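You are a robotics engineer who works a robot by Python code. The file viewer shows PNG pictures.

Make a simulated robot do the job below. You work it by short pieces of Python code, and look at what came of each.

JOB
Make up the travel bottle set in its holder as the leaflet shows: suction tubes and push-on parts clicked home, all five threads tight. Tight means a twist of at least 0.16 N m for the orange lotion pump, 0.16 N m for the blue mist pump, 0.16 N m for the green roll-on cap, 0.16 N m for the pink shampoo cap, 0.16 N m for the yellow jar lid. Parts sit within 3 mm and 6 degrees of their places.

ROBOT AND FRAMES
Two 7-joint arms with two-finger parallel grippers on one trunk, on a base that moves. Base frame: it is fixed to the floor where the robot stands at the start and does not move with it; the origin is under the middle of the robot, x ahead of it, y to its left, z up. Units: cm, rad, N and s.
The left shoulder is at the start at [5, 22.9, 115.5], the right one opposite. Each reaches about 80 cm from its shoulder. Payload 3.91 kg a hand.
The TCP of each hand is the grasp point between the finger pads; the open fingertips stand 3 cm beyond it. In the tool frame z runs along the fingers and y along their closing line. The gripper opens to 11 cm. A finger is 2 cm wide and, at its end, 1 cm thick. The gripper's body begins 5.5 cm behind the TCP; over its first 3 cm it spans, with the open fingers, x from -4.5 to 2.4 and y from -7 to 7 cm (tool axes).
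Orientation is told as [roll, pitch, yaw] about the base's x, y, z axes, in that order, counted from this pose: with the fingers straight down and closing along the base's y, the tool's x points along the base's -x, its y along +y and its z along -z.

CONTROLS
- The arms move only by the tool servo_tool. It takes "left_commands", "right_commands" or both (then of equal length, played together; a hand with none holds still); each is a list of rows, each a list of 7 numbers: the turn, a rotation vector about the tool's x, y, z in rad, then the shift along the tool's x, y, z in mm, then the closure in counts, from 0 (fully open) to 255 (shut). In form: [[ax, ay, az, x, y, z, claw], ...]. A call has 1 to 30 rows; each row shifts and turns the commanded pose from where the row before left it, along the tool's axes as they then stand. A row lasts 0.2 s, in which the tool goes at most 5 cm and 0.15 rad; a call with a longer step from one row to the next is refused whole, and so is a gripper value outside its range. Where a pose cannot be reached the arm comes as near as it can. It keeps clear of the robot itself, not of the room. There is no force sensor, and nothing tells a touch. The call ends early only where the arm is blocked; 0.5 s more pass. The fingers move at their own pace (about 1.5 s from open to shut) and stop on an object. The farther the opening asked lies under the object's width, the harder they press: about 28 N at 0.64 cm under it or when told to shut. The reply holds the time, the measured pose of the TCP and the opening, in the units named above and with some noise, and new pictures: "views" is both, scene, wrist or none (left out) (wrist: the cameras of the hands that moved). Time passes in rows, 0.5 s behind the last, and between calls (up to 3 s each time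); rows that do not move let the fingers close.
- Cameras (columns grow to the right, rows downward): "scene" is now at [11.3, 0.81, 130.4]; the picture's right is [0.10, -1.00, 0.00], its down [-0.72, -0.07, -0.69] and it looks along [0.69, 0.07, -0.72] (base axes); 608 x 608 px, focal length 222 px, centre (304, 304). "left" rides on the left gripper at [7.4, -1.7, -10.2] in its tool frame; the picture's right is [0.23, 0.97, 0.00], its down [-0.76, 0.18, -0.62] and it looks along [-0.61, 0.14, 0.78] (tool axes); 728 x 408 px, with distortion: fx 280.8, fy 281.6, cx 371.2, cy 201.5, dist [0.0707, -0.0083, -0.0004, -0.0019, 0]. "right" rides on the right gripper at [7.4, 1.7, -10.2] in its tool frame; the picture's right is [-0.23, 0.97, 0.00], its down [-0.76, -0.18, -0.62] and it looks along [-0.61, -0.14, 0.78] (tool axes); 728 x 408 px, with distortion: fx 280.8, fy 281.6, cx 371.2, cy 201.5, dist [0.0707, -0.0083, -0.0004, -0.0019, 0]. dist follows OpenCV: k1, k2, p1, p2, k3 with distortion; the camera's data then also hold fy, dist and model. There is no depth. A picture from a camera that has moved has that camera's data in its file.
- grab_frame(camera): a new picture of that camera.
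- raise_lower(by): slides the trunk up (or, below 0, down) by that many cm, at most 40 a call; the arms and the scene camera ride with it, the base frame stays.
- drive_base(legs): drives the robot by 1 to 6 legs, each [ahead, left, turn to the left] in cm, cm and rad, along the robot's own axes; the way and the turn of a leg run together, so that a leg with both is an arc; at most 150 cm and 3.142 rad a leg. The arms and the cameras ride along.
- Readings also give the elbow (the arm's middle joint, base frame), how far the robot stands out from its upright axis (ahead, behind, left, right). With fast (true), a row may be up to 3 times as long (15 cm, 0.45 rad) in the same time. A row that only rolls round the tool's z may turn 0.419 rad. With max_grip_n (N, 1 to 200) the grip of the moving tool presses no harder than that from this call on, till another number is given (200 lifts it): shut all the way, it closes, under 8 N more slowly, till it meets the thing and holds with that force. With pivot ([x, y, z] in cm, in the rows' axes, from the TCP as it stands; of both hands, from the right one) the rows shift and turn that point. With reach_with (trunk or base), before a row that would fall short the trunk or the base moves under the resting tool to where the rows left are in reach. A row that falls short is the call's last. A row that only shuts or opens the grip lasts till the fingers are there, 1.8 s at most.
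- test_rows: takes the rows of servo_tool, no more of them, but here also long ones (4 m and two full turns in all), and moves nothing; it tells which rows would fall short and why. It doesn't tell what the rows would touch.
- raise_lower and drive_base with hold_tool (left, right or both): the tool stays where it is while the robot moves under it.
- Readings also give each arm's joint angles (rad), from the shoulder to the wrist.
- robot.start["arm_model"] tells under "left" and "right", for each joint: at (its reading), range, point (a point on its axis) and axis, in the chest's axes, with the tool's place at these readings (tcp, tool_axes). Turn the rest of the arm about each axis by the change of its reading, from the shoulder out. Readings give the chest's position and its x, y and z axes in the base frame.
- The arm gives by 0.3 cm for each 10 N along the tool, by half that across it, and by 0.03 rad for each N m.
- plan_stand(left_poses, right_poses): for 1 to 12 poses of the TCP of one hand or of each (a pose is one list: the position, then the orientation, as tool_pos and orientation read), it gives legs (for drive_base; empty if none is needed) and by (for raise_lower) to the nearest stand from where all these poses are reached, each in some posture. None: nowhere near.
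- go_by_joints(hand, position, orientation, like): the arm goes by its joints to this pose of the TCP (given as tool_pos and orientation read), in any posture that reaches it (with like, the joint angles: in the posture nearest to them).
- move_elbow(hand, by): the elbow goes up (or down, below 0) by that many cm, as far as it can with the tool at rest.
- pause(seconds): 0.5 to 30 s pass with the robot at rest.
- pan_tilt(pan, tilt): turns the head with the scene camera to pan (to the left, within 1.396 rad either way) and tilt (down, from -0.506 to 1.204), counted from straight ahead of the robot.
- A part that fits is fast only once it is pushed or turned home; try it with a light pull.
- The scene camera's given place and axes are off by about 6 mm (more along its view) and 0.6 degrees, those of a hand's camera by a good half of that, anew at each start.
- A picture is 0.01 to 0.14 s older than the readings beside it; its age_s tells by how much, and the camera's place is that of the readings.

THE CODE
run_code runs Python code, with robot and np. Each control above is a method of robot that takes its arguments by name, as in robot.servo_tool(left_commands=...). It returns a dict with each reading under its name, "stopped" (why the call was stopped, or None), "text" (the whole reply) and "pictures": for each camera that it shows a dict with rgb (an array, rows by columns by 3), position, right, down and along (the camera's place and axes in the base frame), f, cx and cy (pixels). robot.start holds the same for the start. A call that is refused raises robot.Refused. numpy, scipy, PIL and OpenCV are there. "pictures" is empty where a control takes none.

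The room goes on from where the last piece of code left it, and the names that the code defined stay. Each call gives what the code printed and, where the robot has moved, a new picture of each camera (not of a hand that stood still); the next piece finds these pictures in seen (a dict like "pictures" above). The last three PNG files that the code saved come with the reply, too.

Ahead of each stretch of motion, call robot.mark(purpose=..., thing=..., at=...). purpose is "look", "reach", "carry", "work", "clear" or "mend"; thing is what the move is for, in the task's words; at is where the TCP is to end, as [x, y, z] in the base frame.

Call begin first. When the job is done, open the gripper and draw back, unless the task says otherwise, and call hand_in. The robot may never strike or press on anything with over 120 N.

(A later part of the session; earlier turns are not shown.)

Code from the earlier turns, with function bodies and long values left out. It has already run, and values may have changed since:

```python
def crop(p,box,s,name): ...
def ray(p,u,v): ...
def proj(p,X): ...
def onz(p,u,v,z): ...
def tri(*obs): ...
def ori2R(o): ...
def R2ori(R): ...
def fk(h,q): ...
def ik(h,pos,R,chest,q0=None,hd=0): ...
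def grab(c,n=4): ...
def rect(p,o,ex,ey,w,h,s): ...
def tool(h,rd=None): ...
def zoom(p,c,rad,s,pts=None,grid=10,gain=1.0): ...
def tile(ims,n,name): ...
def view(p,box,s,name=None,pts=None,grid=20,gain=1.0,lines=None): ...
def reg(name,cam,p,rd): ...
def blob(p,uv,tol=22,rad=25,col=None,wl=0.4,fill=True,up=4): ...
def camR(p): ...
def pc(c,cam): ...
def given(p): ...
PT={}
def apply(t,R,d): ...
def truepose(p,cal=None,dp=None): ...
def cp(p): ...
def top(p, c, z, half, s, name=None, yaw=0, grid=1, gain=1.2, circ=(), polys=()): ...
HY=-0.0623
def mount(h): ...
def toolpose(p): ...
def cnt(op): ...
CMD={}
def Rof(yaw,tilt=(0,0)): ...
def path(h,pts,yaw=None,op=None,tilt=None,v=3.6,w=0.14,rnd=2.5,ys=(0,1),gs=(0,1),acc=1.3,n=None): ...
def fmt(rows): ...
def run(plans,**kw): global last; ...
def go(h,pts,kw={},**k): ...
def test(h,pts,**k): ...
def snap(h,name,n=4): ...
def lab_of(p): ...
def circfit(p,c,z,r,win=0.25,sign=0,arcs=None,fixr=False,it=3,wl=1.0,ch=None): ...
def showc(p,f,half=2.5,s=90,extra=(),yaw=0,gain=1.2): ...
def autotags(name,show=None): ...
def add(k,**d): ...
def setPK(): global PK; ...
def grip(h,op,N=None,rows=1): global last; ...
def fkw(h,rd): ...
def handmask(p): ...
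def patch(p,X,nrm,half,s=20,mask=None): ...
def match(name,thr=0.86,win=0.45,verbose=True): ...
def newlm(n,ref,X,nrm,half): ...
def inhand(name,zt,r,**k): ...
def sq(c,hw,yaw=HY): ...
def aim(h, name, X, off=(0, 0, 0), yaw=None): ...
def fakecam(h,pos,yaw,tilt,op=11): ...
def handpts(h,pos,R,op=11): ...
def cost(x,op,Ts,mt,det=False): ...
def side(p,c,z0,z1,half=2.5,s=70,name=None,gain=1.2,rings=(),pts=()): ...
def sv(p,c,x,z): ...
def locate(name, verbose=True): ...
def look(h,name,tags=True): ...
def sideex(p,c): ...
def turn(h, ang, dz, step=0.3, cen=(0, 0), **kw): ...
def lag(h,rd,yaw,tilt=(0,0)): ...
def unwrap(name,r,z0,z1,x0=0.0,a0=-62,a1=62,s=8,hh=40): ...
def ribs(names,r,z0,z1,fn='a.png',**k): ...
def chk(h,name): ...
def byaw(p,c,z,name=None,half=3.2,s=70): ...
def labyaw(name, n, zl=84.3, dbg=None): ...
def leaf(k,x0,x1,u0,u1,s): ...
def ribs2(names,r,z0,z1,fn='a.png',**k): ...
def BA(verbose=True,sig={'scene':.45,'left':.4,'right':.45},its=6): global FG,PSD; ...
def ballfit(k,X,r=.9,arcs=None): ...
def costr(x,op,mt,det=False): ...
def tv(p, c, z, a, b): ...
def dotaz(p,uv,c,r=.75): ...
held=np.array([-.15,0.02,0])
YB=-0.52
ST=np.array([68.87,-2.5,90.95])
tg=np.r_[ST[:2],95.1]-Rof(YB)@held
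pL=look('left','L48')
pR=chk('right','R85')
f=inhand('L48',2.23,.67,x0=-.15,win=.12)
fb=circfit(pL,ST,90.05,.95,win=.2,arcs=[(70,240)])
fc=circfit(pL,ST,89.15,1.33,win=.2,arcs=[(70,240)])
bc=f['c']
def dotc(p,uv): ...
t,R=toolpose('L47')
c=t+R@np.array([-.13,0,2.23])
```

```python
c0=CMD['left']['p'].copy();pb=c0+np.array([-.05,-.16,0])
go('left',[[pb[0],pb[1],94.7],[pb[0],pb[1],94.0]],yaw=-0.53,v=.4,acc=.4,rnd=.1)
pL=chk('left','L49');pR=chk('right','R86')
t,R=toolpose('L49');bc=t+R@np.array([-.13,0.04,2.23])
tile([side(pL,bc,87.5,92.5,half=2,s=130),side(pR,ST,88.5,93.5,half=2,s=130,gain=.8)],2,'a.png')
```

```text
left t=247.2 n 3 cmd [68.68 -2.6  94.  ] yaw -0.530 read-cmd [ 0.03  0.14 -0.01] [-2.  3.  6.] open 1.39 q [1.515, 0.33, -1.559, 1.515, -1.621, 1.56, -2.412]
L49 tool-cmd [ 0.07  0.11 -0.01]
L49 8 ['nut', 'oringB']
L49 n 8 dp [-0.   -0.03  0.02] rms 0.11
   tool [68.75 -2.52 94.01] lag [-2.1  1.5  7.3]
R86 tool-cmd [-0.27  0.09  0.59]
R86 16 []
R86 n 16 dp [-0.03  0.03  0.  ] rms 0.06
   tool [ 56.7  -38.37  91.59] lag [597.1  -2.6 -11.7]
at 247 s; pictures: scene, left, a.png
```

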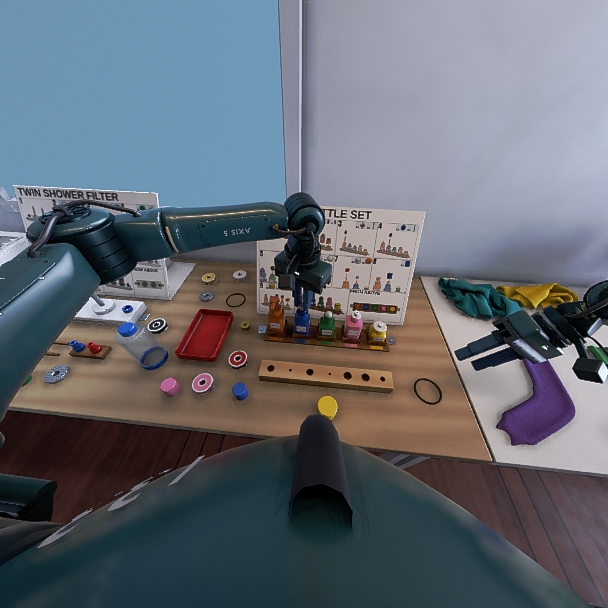

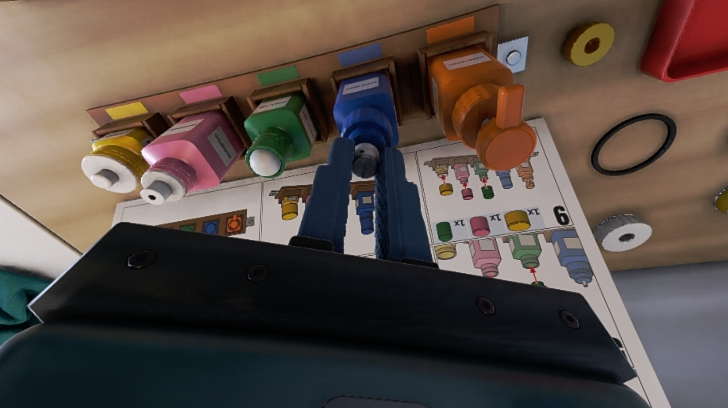

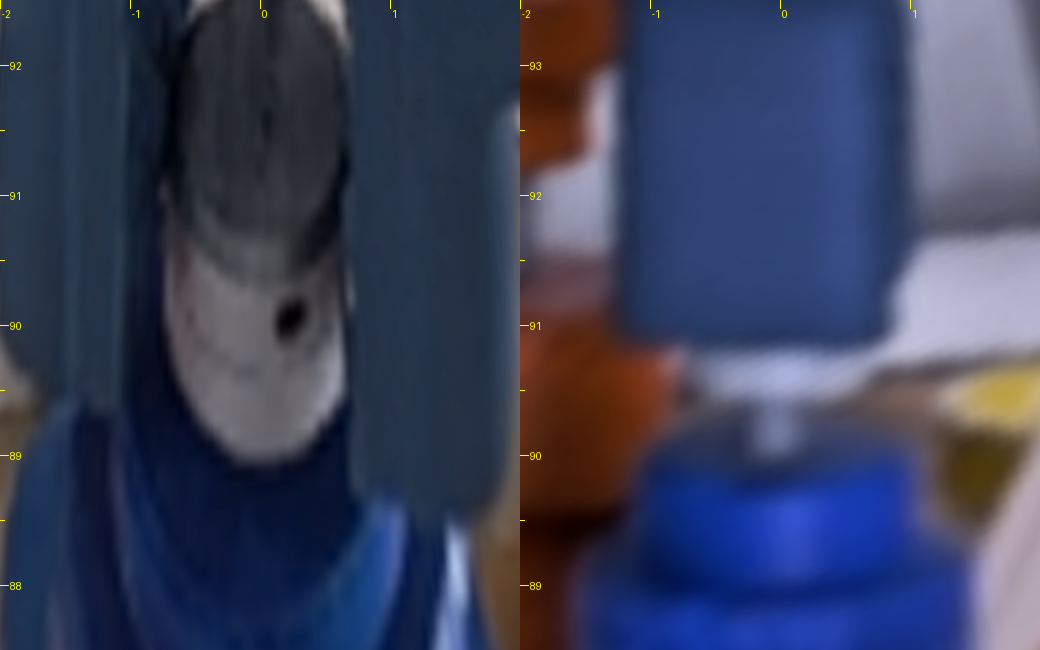

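```python
robot.mark(purpose='work',thing='white spray button',at=[float(pb[0]),float(pb[1]),93.1])
go('left',[[pb[0],pb[1],93.1]],v=.3,acc=.3)
pL=chk('left','L50');pR=chk('right','R87')
t,R=toolpose('L50');bc=t+R@np.array([-.13,0.04,2.23])
tile([side(pL,bc,87.5,92.5,half=2,s=130),side(pR,ST,88.5,93.5,half=2,s=130,gain=.8)],2,'a.png')
```

```text
left t=248.1 n 3 cmd [68.68 -2.6  93.1 ] yaw -0.530 read-cmd [ 0.06 -0.07  0.64] [-5. -1.  8.] open 1.39 q [1.508, 0.328, -1.56, 1.515, -1.628, 1.553, -2.41]
L50 tool-cmd [ 0.03 -0.02  0.62]
L50 8 ['nut', 'oringB']
L50 n 8 dp [0.02 0.08 0.06] rms 0.09
   tool [68.73 -2.55 93.78] lag [-5.2 -0.1  7.2]
R87 tool-cmd [-0.36 -0.01  0.57]
R87 16 []
R87 n 16 dp [-0.03  0.06  0.03] rms 0.08
   tool [ 56.6  -38.44  91.61] lag [597.2  -3.6 -12. ]
at 248 s; pictures: scene, a.png
```

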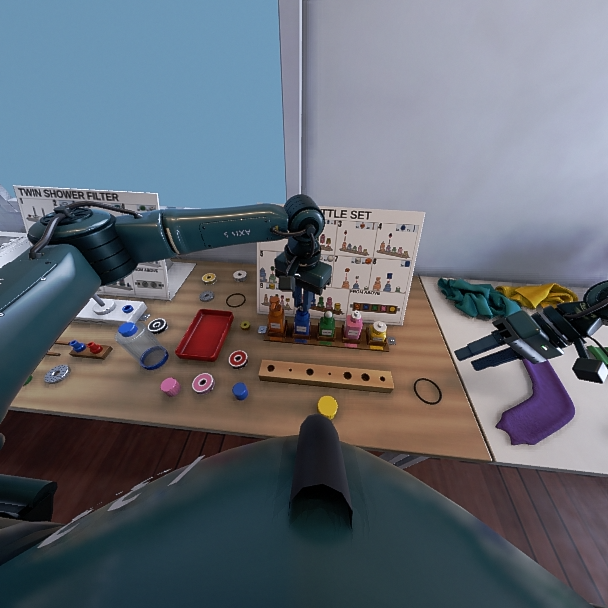

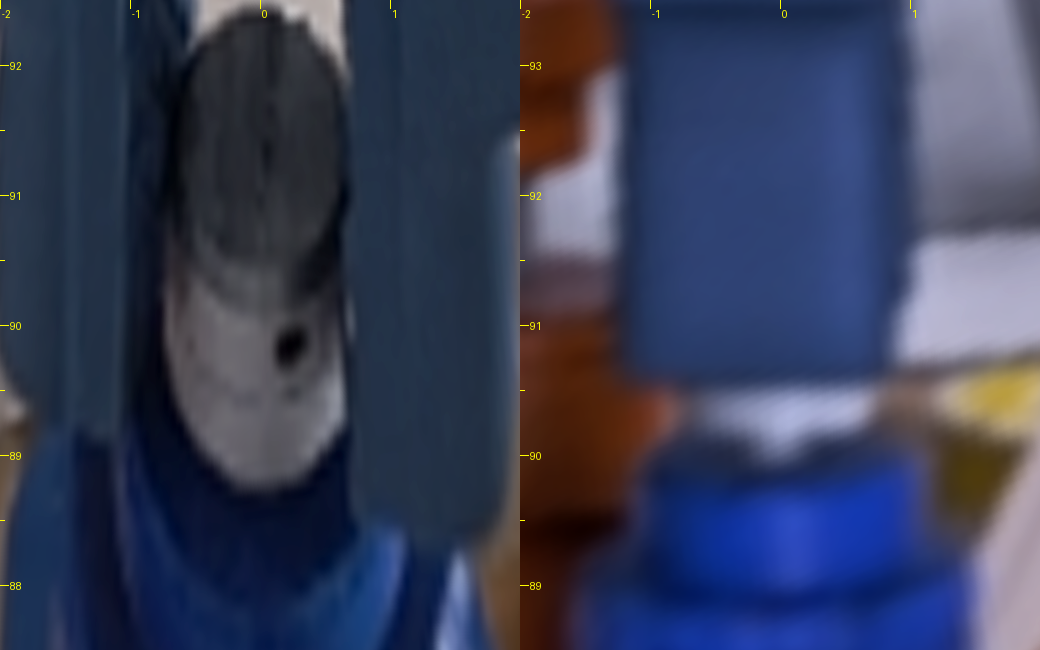

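```python
go('left',[[pb[0]+.02,pb[1]+.03,94.2]],v=.4,acc=.4)
pL=chk('left','L51');pR2=chk('right','R88')
tile([side(pR,ST,86.5,92.5,half=2,s=120,gain=.8),side(pR2,ST,86.5,92.5,half=2,s=120,gain=.8)],2,'a.png')
```

```text
left t=249.0 n 3 cmd [68.7  -2.57 94.2 ] yaw -0.530 read-cmd [ 0.15  0.1  -0.09] [-3.  1.  6.] open 1.39 q [1.517, 0.33, -1.557, 1.515, -1.62, 1.562, -2.412]
L51 tool-cmd [ 0.07  0.03 -0.06]
L51 8 ['nut', 'oringB']
L51 n 8 dp [-0.02  0.02 -0.01] rms 0.10
   tool [68.75 -2.52 94.13] lag [-2.6  0.6  7.4]
R88 tool-cmd [-0.29  0.13  0.56]
R88 16 []
R88 n 16 dp [-0.04  0.02 -0.01] rms 0.05
   tool [ 56.67 -38.34  91.55] lag [596.9  -4.6 -11.1]
at 249 s; pictures: scene, left, a.png
```

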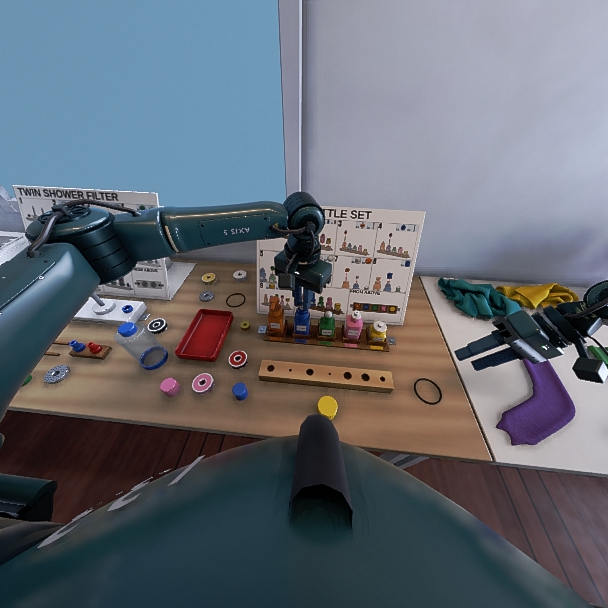

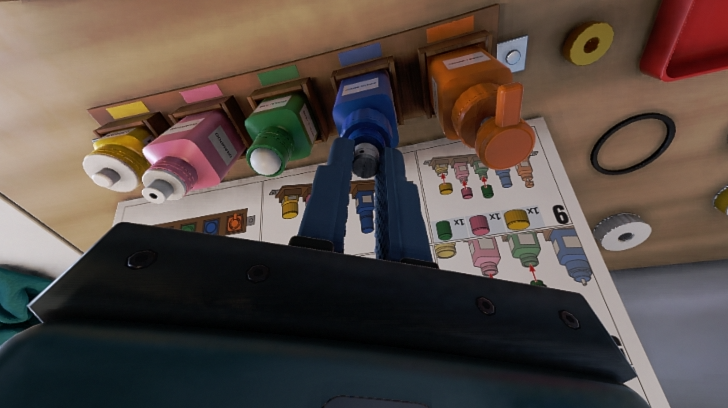

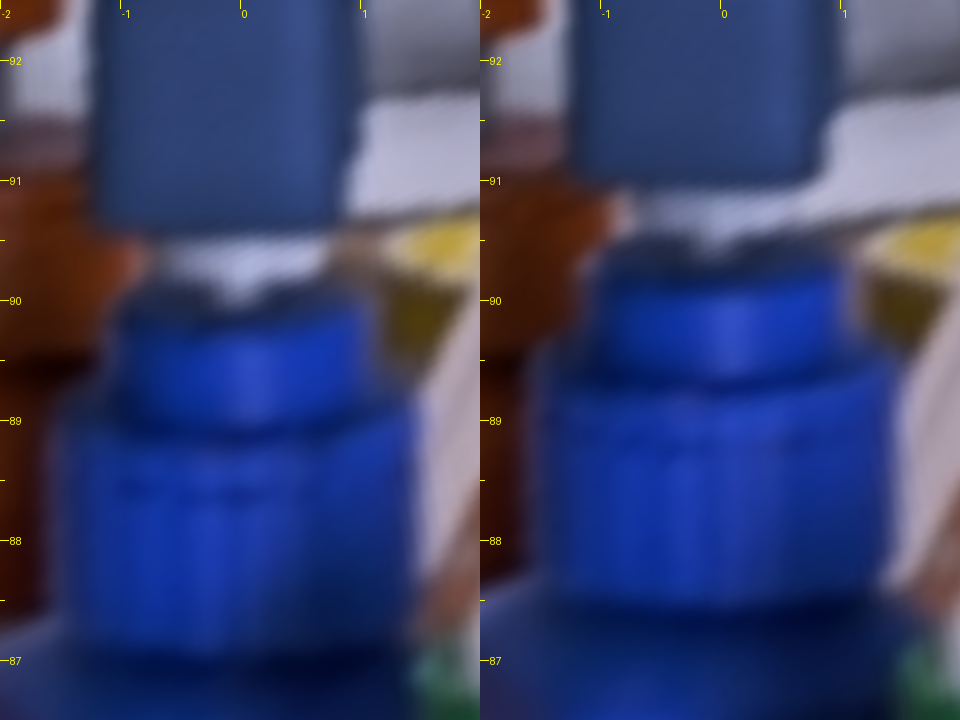

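```python
go('left',[[pb[0]+.02,pb[1]+.03,93.68]],v=.4,acc=.4)
robot.mark(purpose='clear',thing='white spray button',at=[float(pb[0]),float(pb[1]),97.0])
grip('left',2.8)
oc=PT['ocap'];robot.mark(purpose='reach',thing='blue overcap',at=[51.73,10.35,84.0])
go('left',[[pb[0],pb[1],97.5],[58,4,96],[51.73,10.35,92],[51.73,10.35,87.5]],yaw=-.2,op=4.6,gs=(.15,1),ys=(.15,.9))
pL=look('left','L52');pR=chk('right','R89')
f=circfit(pL,oc,82.68,1.3,win=.3);print(f['c'],f['r'],f['inl'])
tile([showc(pL,f,half=3,s=90),side(pL,f['c'],78,85,half=2.5,s=80),side(pR,ST,86.5,92.5,half=2,s=90,gain=.8)],3,'a.png')
```

```text
left t=249.8 n 2 cmd [68.7  -2.57 93.68] yaw -0.530 read-cmd [ 0.05 -0.01  0.17] [-3.  1.  6.] open 1.39 q [1.51, 0.33, -1.56, 1.513, -1.625, 1.557, -2.412]
left grip t=250.4 open 2.81 read-cmd [ 0.01 -0.02  0.05] None
left t=252.9 n 10 cmd [51.73 10.35 87.5 ] yaw -0.200 read-cmd [ 0.11  0.   -0.02] [ 1. -1.  1.] open 4.57 q [1.332, 0.864, -1.669, 2.339, -1.878, 1.482, -1.777]
L52 tool-cmd [ 0.03  0.03 -0.05]
L52 [('tagP', [-3.9, -0.1])]
L52 2 ['black', 'pink']
L52 n 3 dp [ 0.07  0.04 -0.1 ] rms 0.39
R89 tool-cmd [-0.3   0.13  0.55]
R89 16 []
R89 n 16 dp [-0.03  0.02 -0.01] rms 0.05
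   tool [ 56.67 -38.35  91.54] lag [597.1  -2.6 -11.7]
[51.88 10.37 82.68] 1.4382935003277773 0.6888888888888889
at 253 s; pictures: scene, left, a.png
```

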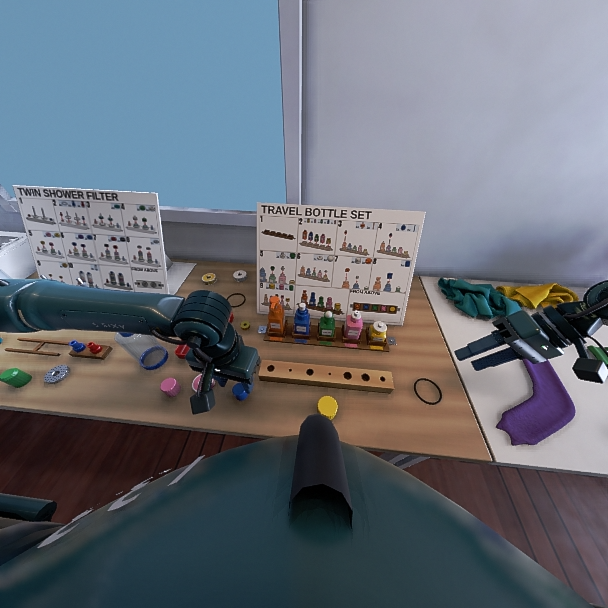

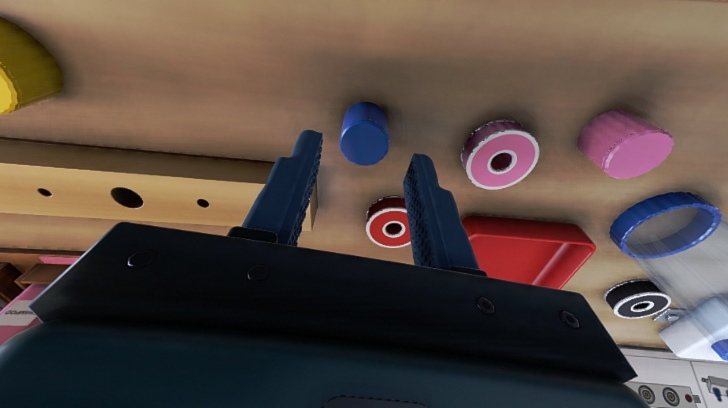

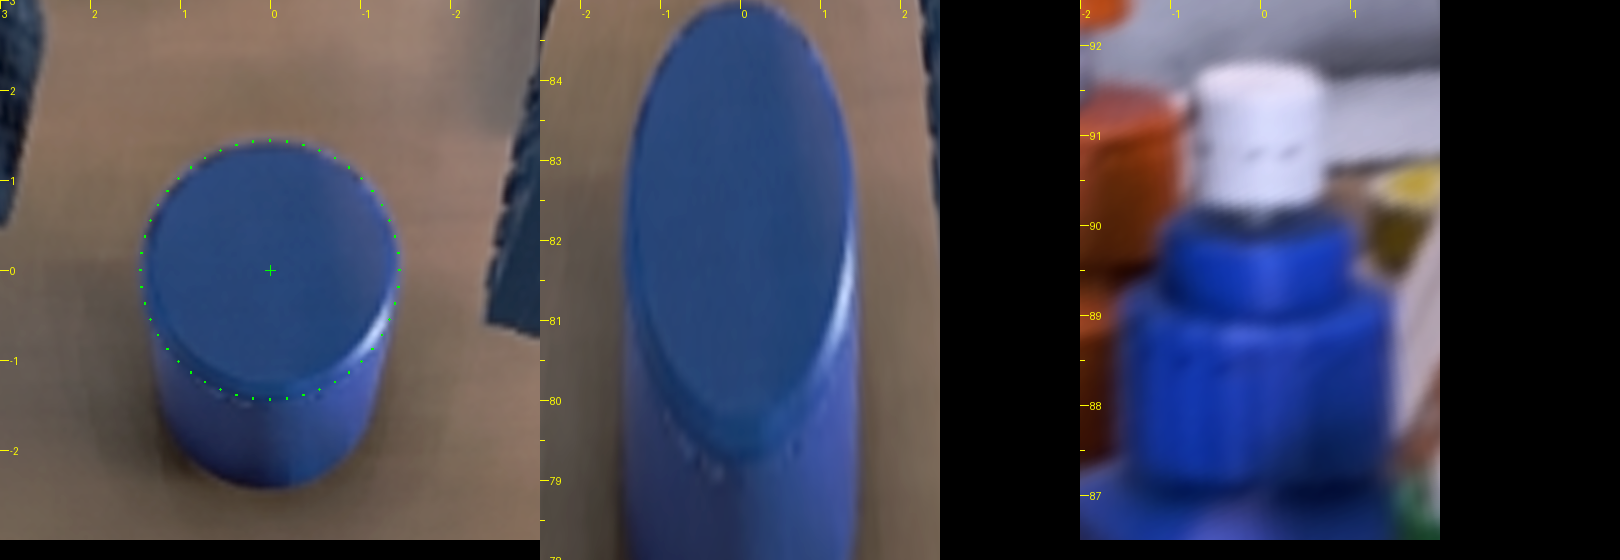

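```python
fb=circfit(pL,f['c'],80.15,1.45,win=.25,arcs=[(120,220)],fixr=True);print(fb['c'],fb['inl'])
print(toolpose('L52'))
X=np.r_[(fb['c'][:2]+f['c'][:2])/2,83.95]
tg=aim('left','L52',X);print(tg)
if np.linalg.norm(fb['c'][:2]-f['c'][:2])<.3:
    go('left',[tg],v=1.5,acc=.8)
    grip('left',0,N=35)
    pL=chk('left','L53');t,R=toolpose('L53')
    fi=inhand('L53',t[2]-82.68,1.4,win=.2);print(fi['c'],fi['r'],fi['inl'],fi['tool'])
    tile([showc(pL,fi,half=2.5,s=100),side(pL,fi['c'],77,85,half=2.5,s=70)],2,'a.png')
```

```text
[51.79 10.37 80.15] 1.0
(array([51.83, 10.44, 87.35]), array([[-0.98,  0.19,  0.  ],
       [ 0.19,  0.98,  0.  ],
       [-0.  ,  0.  , -1.  ]]))
[51.74 10.28 84.1 ]
left t=254.1 n 4 cmd [51.74 10.28 84.1 ] yaw -0.200 read-cmd [0.11 0.09 0.05] [ 1. -1.  1.] open 4.57 q [1.292, 0.85, -1.74, 2.293, -1.963, 1.419, -1.782]
left grip t=254.9 open 2.75 read-cmd [0.1  0.09 0.06] None
L53 tool-cmd [ 0.08  0.09 -0.03]
L53 1 ['pink']
L53 n 1 dp [0.02 0.04 0.04] rms 0.07
   tool [51.83 10.41 84.11] lag [ 1.9 -1.1  2.9]
[51.98 10.43 82.68] 1.34021879771685 0.8333333333333334 [-0.14  0.04  1.43]
at 255 s; pictures: scene, left, a.png
```

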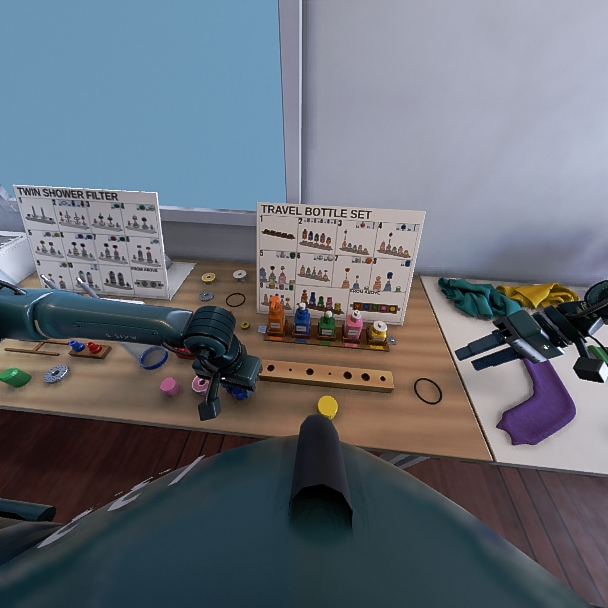

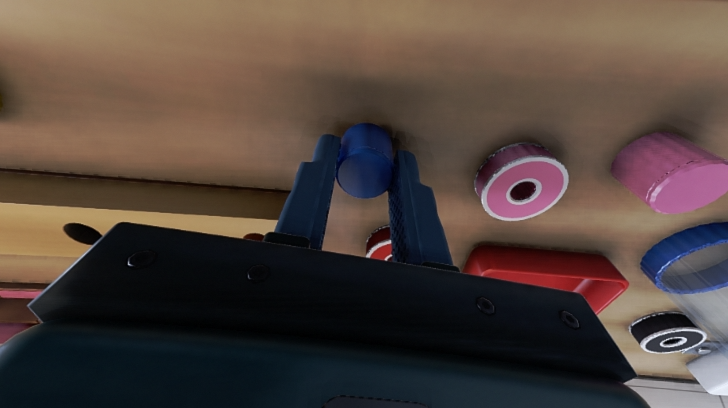

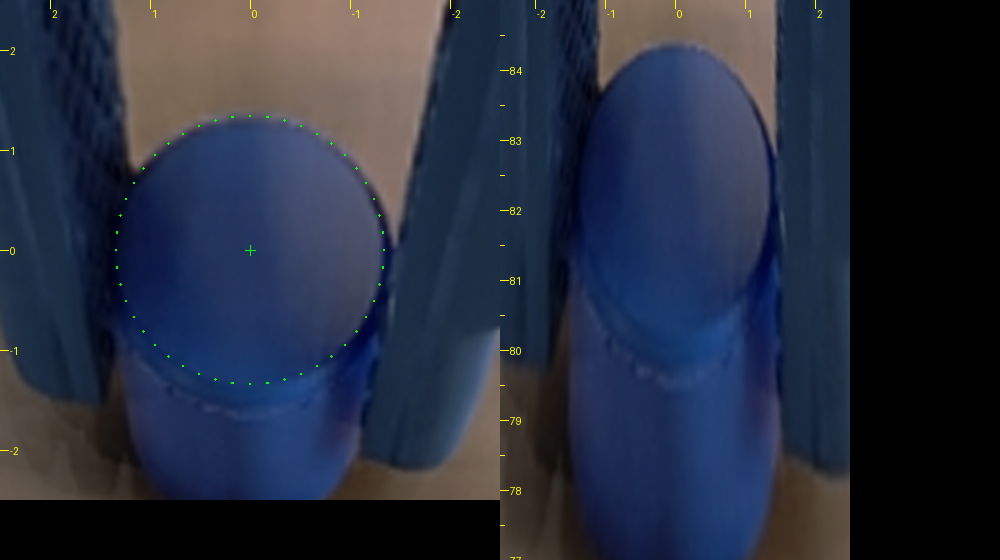

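```python
fb=circfit(pL,fi['c'],80.15,1.45,win=.25,arcs=[(125,215)],fixr=True);print(fb['c'],fb['inl'],R.T@(fb['c']-t))
held=np.array([-.02,0.03,0]);zb=t[2]-80.15;print(zb)
tg=np.r_[ST[:2],96.1]-Rof(-.2)@held+np.array([-.04,-.05,0])
robot.mark(purpose='carry',thing='blue overcap',at=[float(tg[0]),float(tg[1]),93.1])
go('left',[[51.74,10.28,92],[62,-.5,98.3],[tg[0],tg[1],98.3],tg])
pL=look('left','L54');pR=chk('right','R90');t,R=toolpose('L54');bc=t+R@np.r_[held[:2],zb];print(t,bc)
tile([side(pL,bc,85.5,93.5,half=2.5,s=90,rings=[(1.45,bc[2],bc),(1.44,89.15,bc)]),side(pR,ST,87.5,94.5,half=2.5,s=100,gain=.9,rings=[(1.45,bc[2],bc),(1.44,89.15,ST)])],2,'a.png')
```

```text
[51.73 10.43 80.15] 1.0 [ 0.1  -0.01  3.96]
3.9558128751205857
left t=257.6 n 11 cmd [68.8  -2.58 96.1 ] yaw -0.200 read-cmd [-0.04  0.23  0.15] [ 1. -1.  1.] open 2.75 q [1.557, 0.332, -1.534, 1.52, -1.585, 1.604, -2.084]
L54 tool-cmd [-0.06  0.18  0.13]
L54 [('tagG', [0.1, 0.1]), ('tagB', [0.2, 0.1]), ('tagO', [-0.3, 0.0])]
L54 8 ['nut', 'oringB']
L54 n 11 dp [ 0.   -0.01  0.  ] rms 0.11
R90 tool-cmd [-0.3   0.13  0.55]
R90 16 []
R90 n 16 dp [-0.03  0.02 -0.01] rms 0.05
   tool [ 56.66 -38.34  91.55] lag [596.4  -4.8 -11.3]
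[68.75 -2.4  96.23] [68.78 -2.37 92.28]
at 258 s; pictures: scene, left, a.png
```

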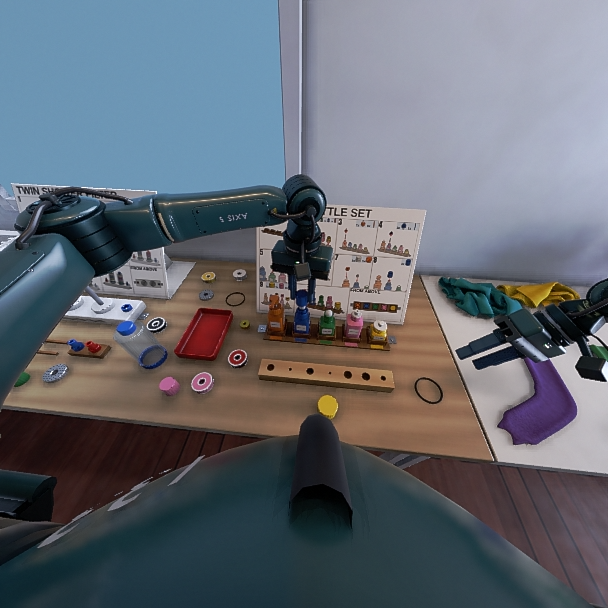

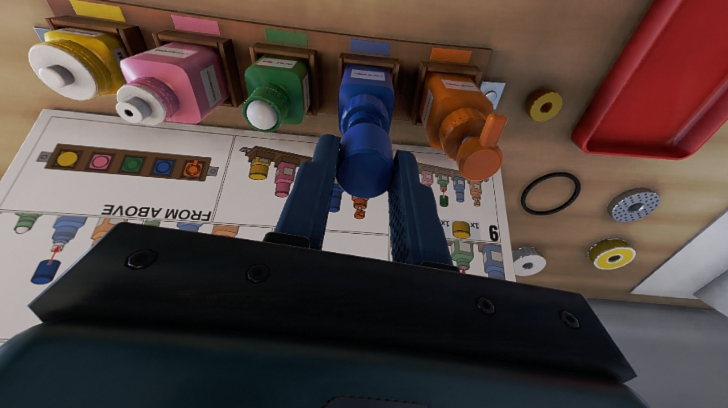

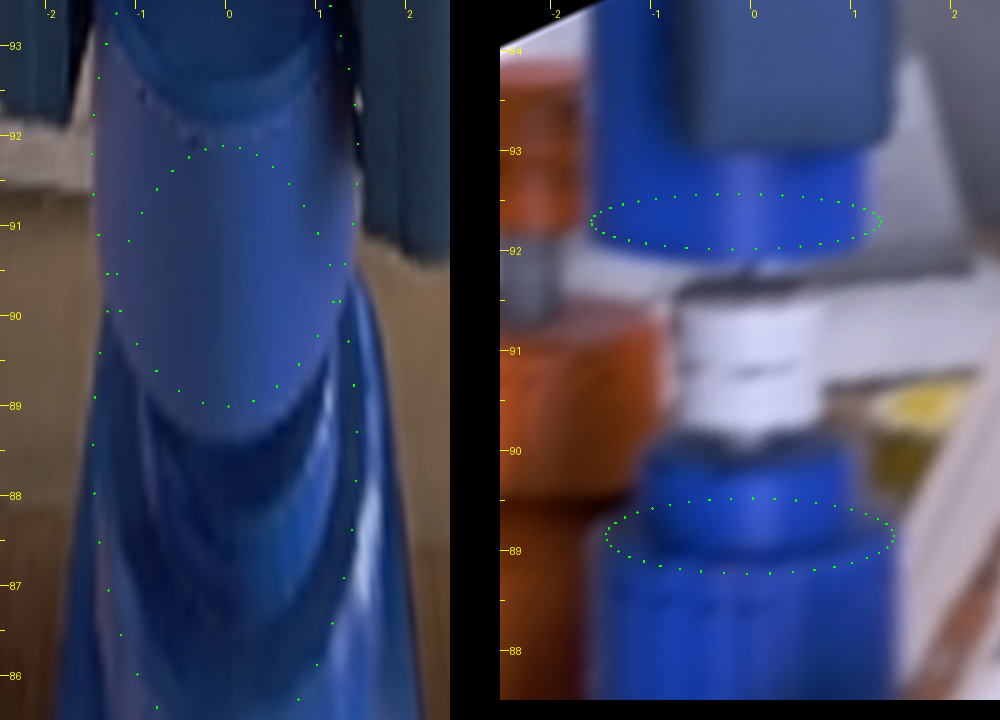

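```python
eR=sideex(pR,ST);eL=sideex(pL,ST);d=np.linalg.solve(np.array([eR[:2],eL[:2]]),[.17,.12]);print(eR,eL,d)
pb=CMD['left']['p'].copy();pb[:2]+=d*np.array([1,.6])
go('left',[[pb[0],pb[1],95.6],[pb[0],pb[1],94.25]],v=.6,acc=.5,rnd=.1)
pL=chk('left','L55');pR=chk('right','R91');t,R=toolpose('L55');bc=t+R@np.r_[held[:2],zb];print(t,bc)
tile([side(pL,bc,84.5,92.5,half=2.5,s=90),side(pR,ST,87.5,94.5,half=2.5,s=100,gain=.9)],2,'a.png')
```

```text
[ 0.9  -0.44  0.  ] [-0.04 -1.    0.  ] [ 0.13 -0.12]
left t=259.1 n 5 cmd [68.93 -2.65 94.25] yaw -0.200 read-cmd [-0.03  0.02  0.06] [ 1. -1.  1.] open 2.75 q [1.527, 0.325, -1.553, 1.51, -1.613, 1.574, -2.087]
L55 tool-cmd [-0.08  0.04  0.01]
L55 7 ['nut', 'oringB']
L55 n 7 dp [ 0.01  0.02 -0.02] rms 0.34
   tool [68.86 -2.59 94.25] lag [2.1 0.  2.6]
R91 tool-cmd [-0.3   0.13  0.54]
R91 16 []
R91 n 16 dp [-0.03  0.02 -0.  ] rms 0.05
   tool [ 56.66 -38.34  91.54] lag [596.4  -4.8 -11.3]
[68.86 -2.59 94.25] [68.88 -2.56 90.29]
at 259 s; pictures: scene, left, a.png
```

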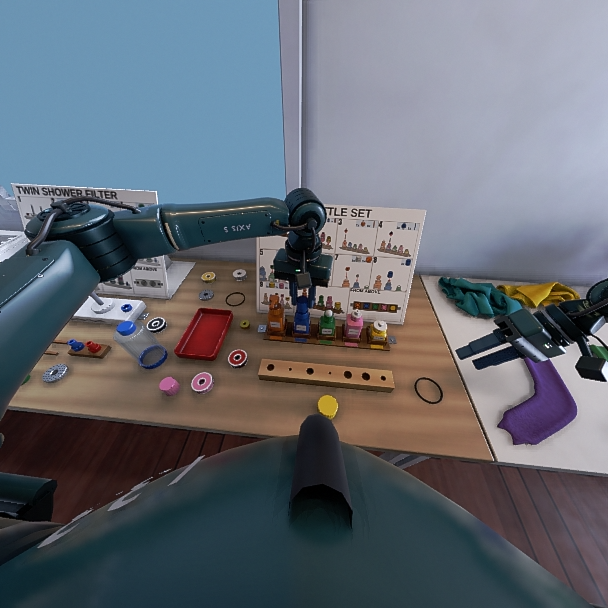

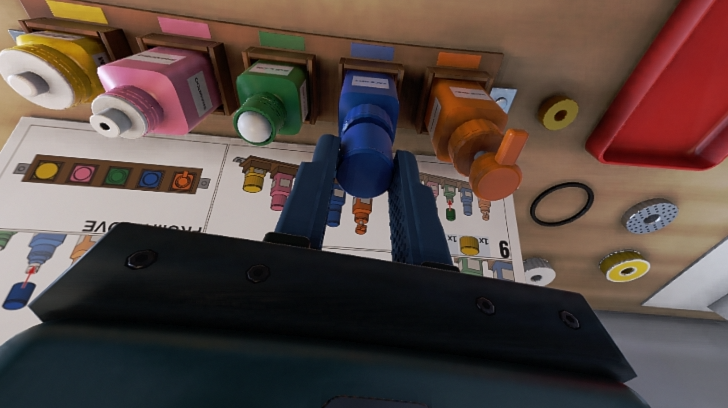

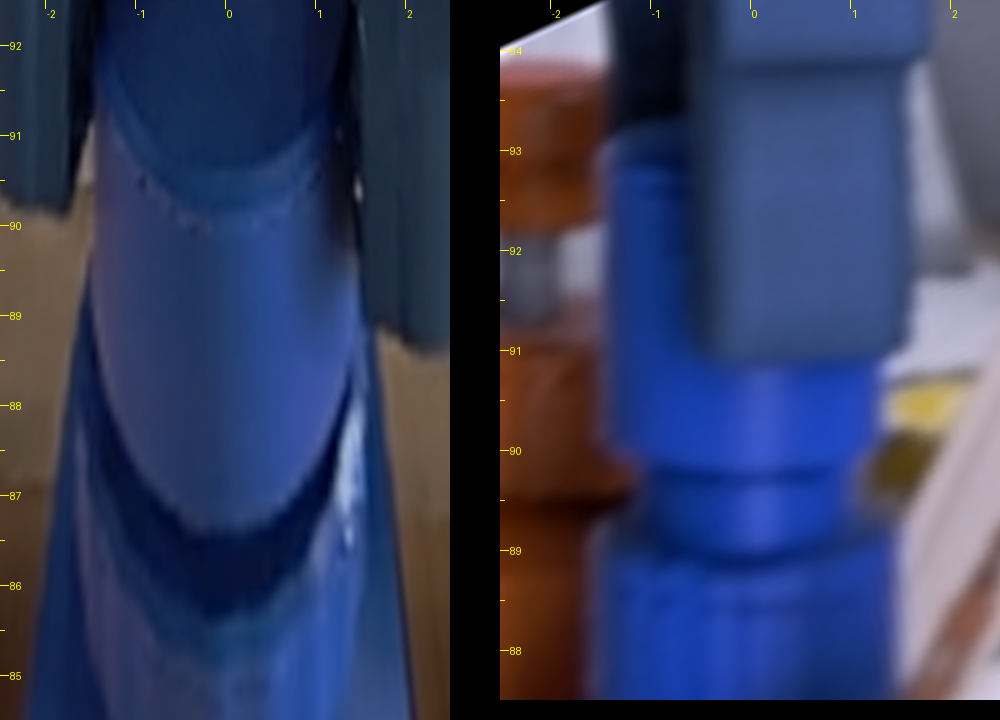

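```python
robot.mark(purpose='work',thing='blue overcap',at=[float(pb[0]),float(pb[1]),92.6])
go('left',[[pb[0],pb[1]+.03,92.6]],v=.35,acc=.35)
pL=chk('left','L56');pR=chk('right','R92');t,R=toolpose('L56');bc=t+R@np.r_[held[:2],zb];print(t,bc)
tile([side(pL,bc,84.5,92.5,half=2.5,s=90),side(pR,ST,86.5,93.5,half=2.5,s=100,gain=.9)],2,'a.png')
```

```text
left t=260.3 n 5 cmd [68.93 -2.62 92.6 ] yaw -0.200 read-cmd [0.08 0.11 0.79] [-2. -3.  1.] open 2.75 q [1.51, 0.325, -1.562, 1.504, -1.628, 1.555, -2.094]
L56 tool-cmd [0.02 0.06 0.83]
L56 7 ['nut', 'oringB']
L56 n 7 dp [-0.03 -0.01 -0.08] rms 0.07
   tool [68.92 -2.57 93.35] lag [-1.1 -0.9  1.1]
R92 tool-cmd [-0.42  0.05  0.57]
R92 15 []
R92 n 15 dp [0.   0.03 0.01] rms 0.08
   tool [ 56.59 -38.42  91.59] lag [596.6  -2.9 -11.9]
[68.92 -2.57 93.35] [68.95 -2.54 89.39]
at 260 s; pictures: scene, left, a.png
```

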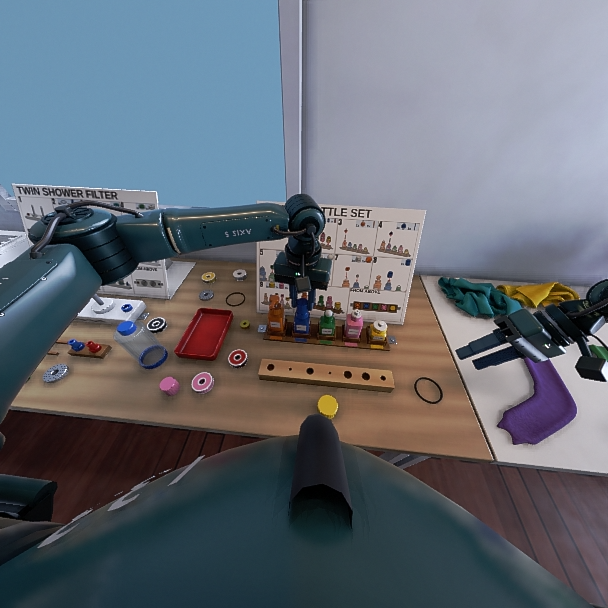

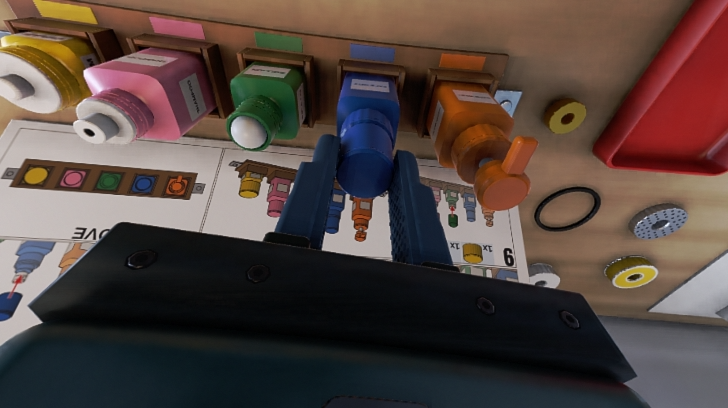

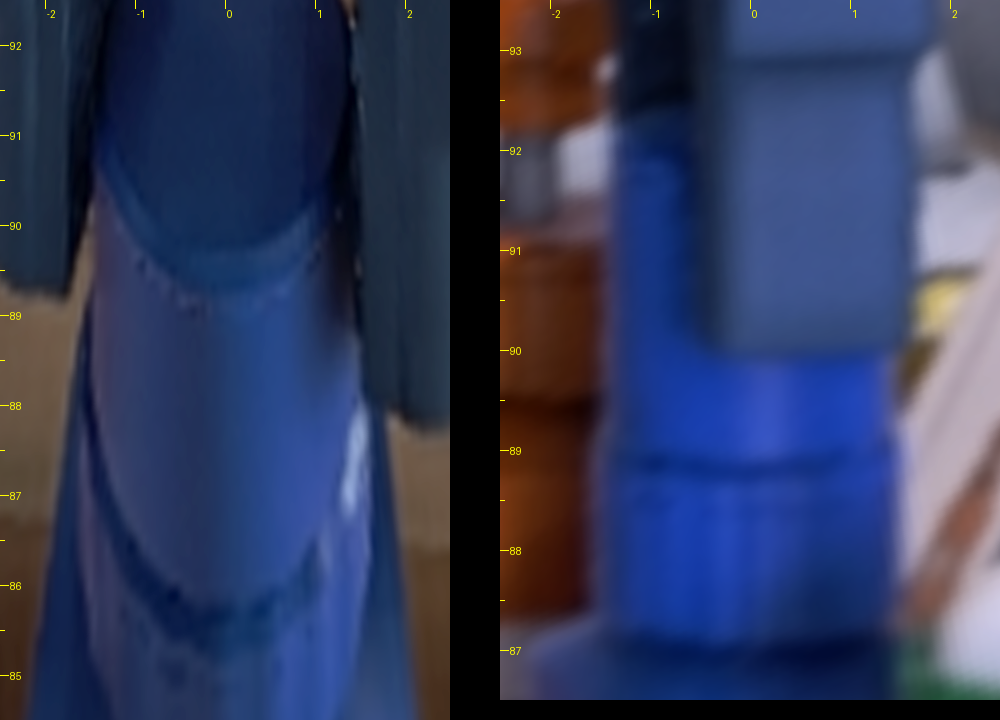

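```python
go('left',[[pb[0]-.02,pb[1]+.05,93.8]],v=.4,acc=.4)
pL=chk('left','L57');pR2=chk('right','R93')
tile([side(pR,ST,86,92.5,half=2,s=110,gain=.9),side(pR2,ST,86,92.5,half=2,s=110,gain=.9)],2,'a.png')
```

```text
left t=261.4 n 4 cmd [68.91 -2.6  93.8 ] yaw -0.200 read-cmd [0.02 0.16 0.1 ] [-1. -1.  1.] open 2.75 q [1.52, 0.328, -1.557, 1.508, -1.618, 1.566, -2.093]
L57 tool-cmd [0.01 0.15 0.07]
L57 7 ['nut', 'oringB']
L57 n 7 dp [ 0.03 -0.01 -0.02] rms 0.19
   tool [68.96 -2.46 93.86] lag [0.6 0.8 1.4]
R93 tool-cmd [-0.28  0.14  0.52]
R93 15 []
R93 n 15 dp [-0.    0.01  0.02] rms 0.06
   tool [ 56.72 -38.34  91.54] lag [596.4  -4.8 -11.3]
at 261 s; pictures: scene, left, a.png
```

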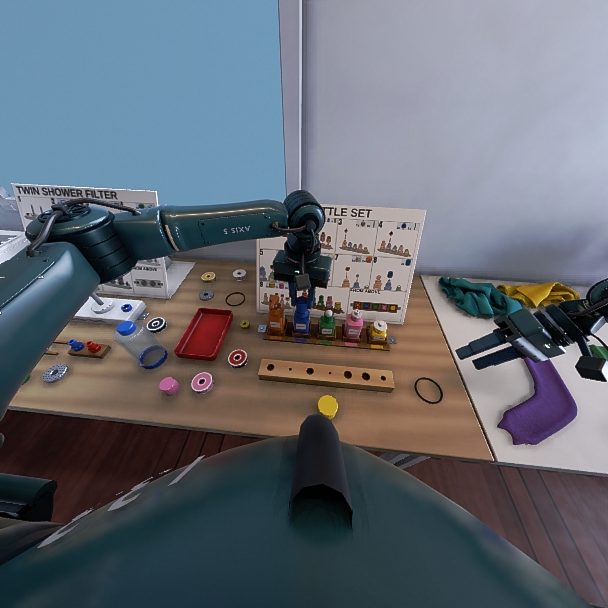

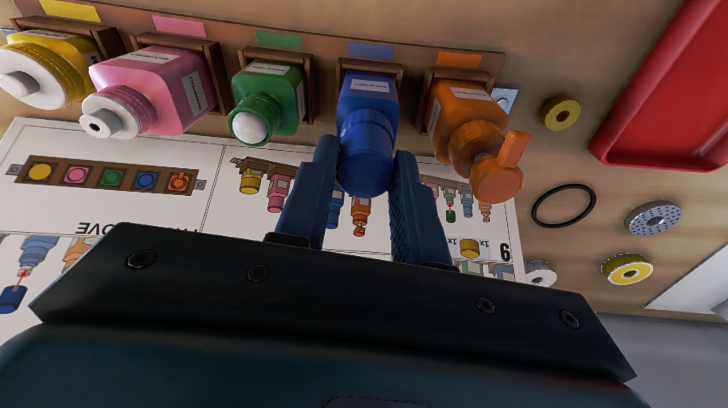

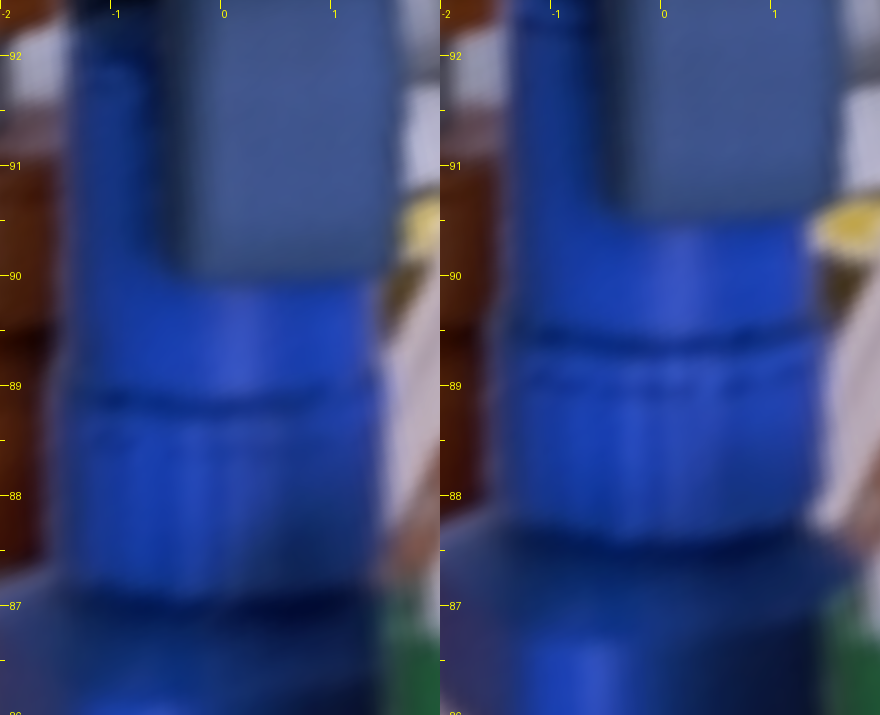

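```python
go('left',[[pb[0]-.02,pb[1]+.05,93.25]],v=.4,acc=.4)
robot.mark(purpose='clear',thing='blue overcap',at=[float(pb[0]),float(pb[1]),97.5])
grip('left',4.7)
pts=[[pb[0],pb[1],98.5],[54,30,98.8],[52.77,60.85,96],[52.77,60.85,88.5]]
test('left',pts,yaw=2.3,ys=(.06,.93))
robot.mark(purpose='reach',thing='green roll-on cap',at=[52.77,60.85,84.4])
go('left',pts,yaw=2.3,ys=(.06,.93))
pL=look('left','L58',tags=False);pR=chk('right','R94')
f=circfit(pL,PT['capG'],83.3,1.55,win=.3);print(f['c'],f['r'],f['inl'])
tile([showc(pL,f,half=3,s=90),side(pL,f['c'],77,86,half=2.5,s=60),side(pR,ST,80,93,half=3,s=42,gain=.9)],3,'a.png')
```

```text
left t=262.1 n 2 cmd [68.91 -2.6  93.25] yaw -0.200 read-cmd [0.12 0.05 0.18] [ 1. -1.  1.] open 2.75 q [1.513, 0.326, -1.562, 1.506, -1.627, 1.559, -2.093]
left grip t=262.8 open 4.66 read-cmd [0.07 0.05 0.06] None
24 every row is in reach
left t=268.0 n 24 cmd [52.77 60.85 88.5 ] yaw 2.300 read-cmd [-0.19  0.12 -0.23] [-4.  2.  5.] open 4.66 q [1.33, 1.745, -1.639, 1.382, -1.466, 1.285, -1.148]
L58 tool-cmd [-0.18  0.1  -0.24]
L58 0 []
L58 n 0 dp [0. 0. 0.] rms 0.00
R94 tool-cmd [-0.29  0.14  0.51]
R94 16 []
R94 n 16 dp [0.01 0.01 0.02] rms 0.05
   tool [ 56.72 -38.35  91.52] lag [597.9  -5.2 -12.8]
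[52.67 60.69 83.3 ] 1.5087513995349628 0.5
at 268 s; pictures: scene, left, a.png
```

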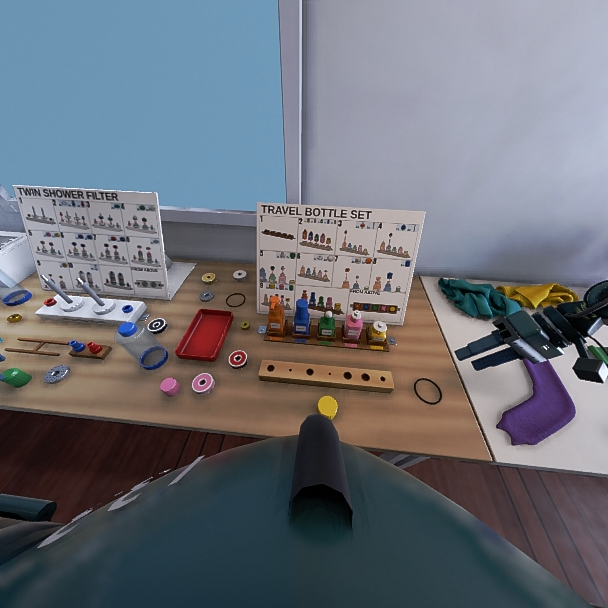

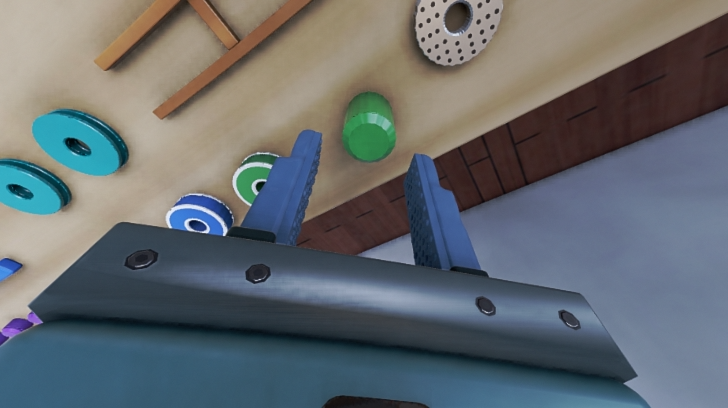

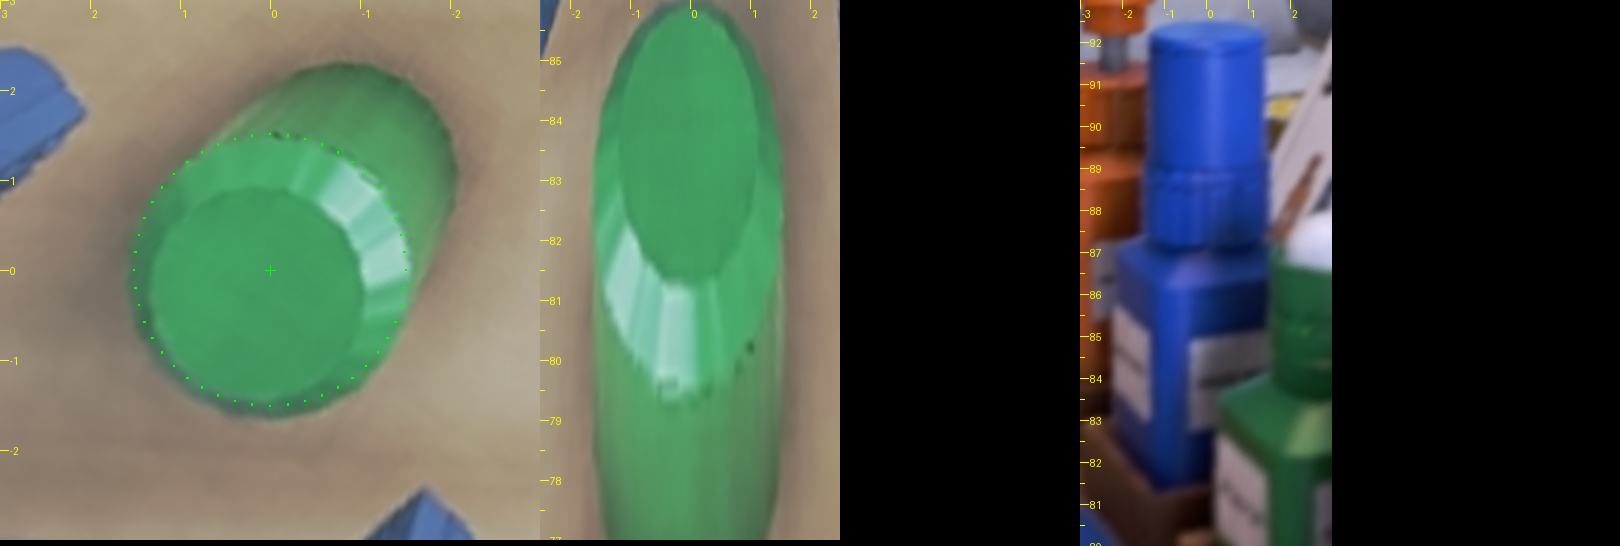

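```python
fb=circfit(pL,f['c'],80.15,1.55,win=.25,arcs=[(260,350)],fixr=True);print(fb['c'],fb['inl'])
ft=circfit(pL,f['c'],83.7,1.13,win=.2);print(ft['c'],ft['r'],ft['inl'])
print(toolpose('L58')[0])
X=np.r_[(fb['c'][:2]+ft['c'][:2])/2,84.0]
tg=aim('left','L58',X);print(tg)
if np.linalg.norm(fb['c'][:2]-ft['c'][:2])<.3:
    tg[:2]=(tg[:2]*.6+X[:2]*.4);tg[2]=84.1
    go('left',[tg],v=1.5,acc=.8)
    pL=chk('left','L59');t,R=toolpose('L59')
    fi=inhand('L59',t[2]-83.7,1.13,win=.25);print(fi['c'],fi['r'],fi['inl'],fi['tool'])
    tile([showc(pL,fi,half=3,s=90)],1,'a.png')
```

```text
[52.68 60.64 80.15] 1.0
[52.57 60.72 83.7 ] 1.1632674624070602 0.9888888888888889
[52.59 60.95 88.26]
[52.8  60.58 84.24]
left t=269.2 n 4 cmd [52.73 60.62 84.1 ] yaw 2.300 read-cmd [-0.12  0.32  0.03] [-4.  2.  3.] open 4.66 q [1.265, 1.696, -1.723, 1.34, -1.415, 1.143, -1.162]
L59 tool-cmd [-0.16  0.26 -0.05]
L59 0 []
L59 n 0 dp [0. 0. 0.] rms 0.00
   tool [52.57 60.88 84.05] lag [-5.1  3.8  6.3]
[52.51 60.8  83.7 ] 1.1775358143762749 0.9222222222222223 [0.02 0.09 0.35]
at 269 s; pictures: scene, left, a.png
```

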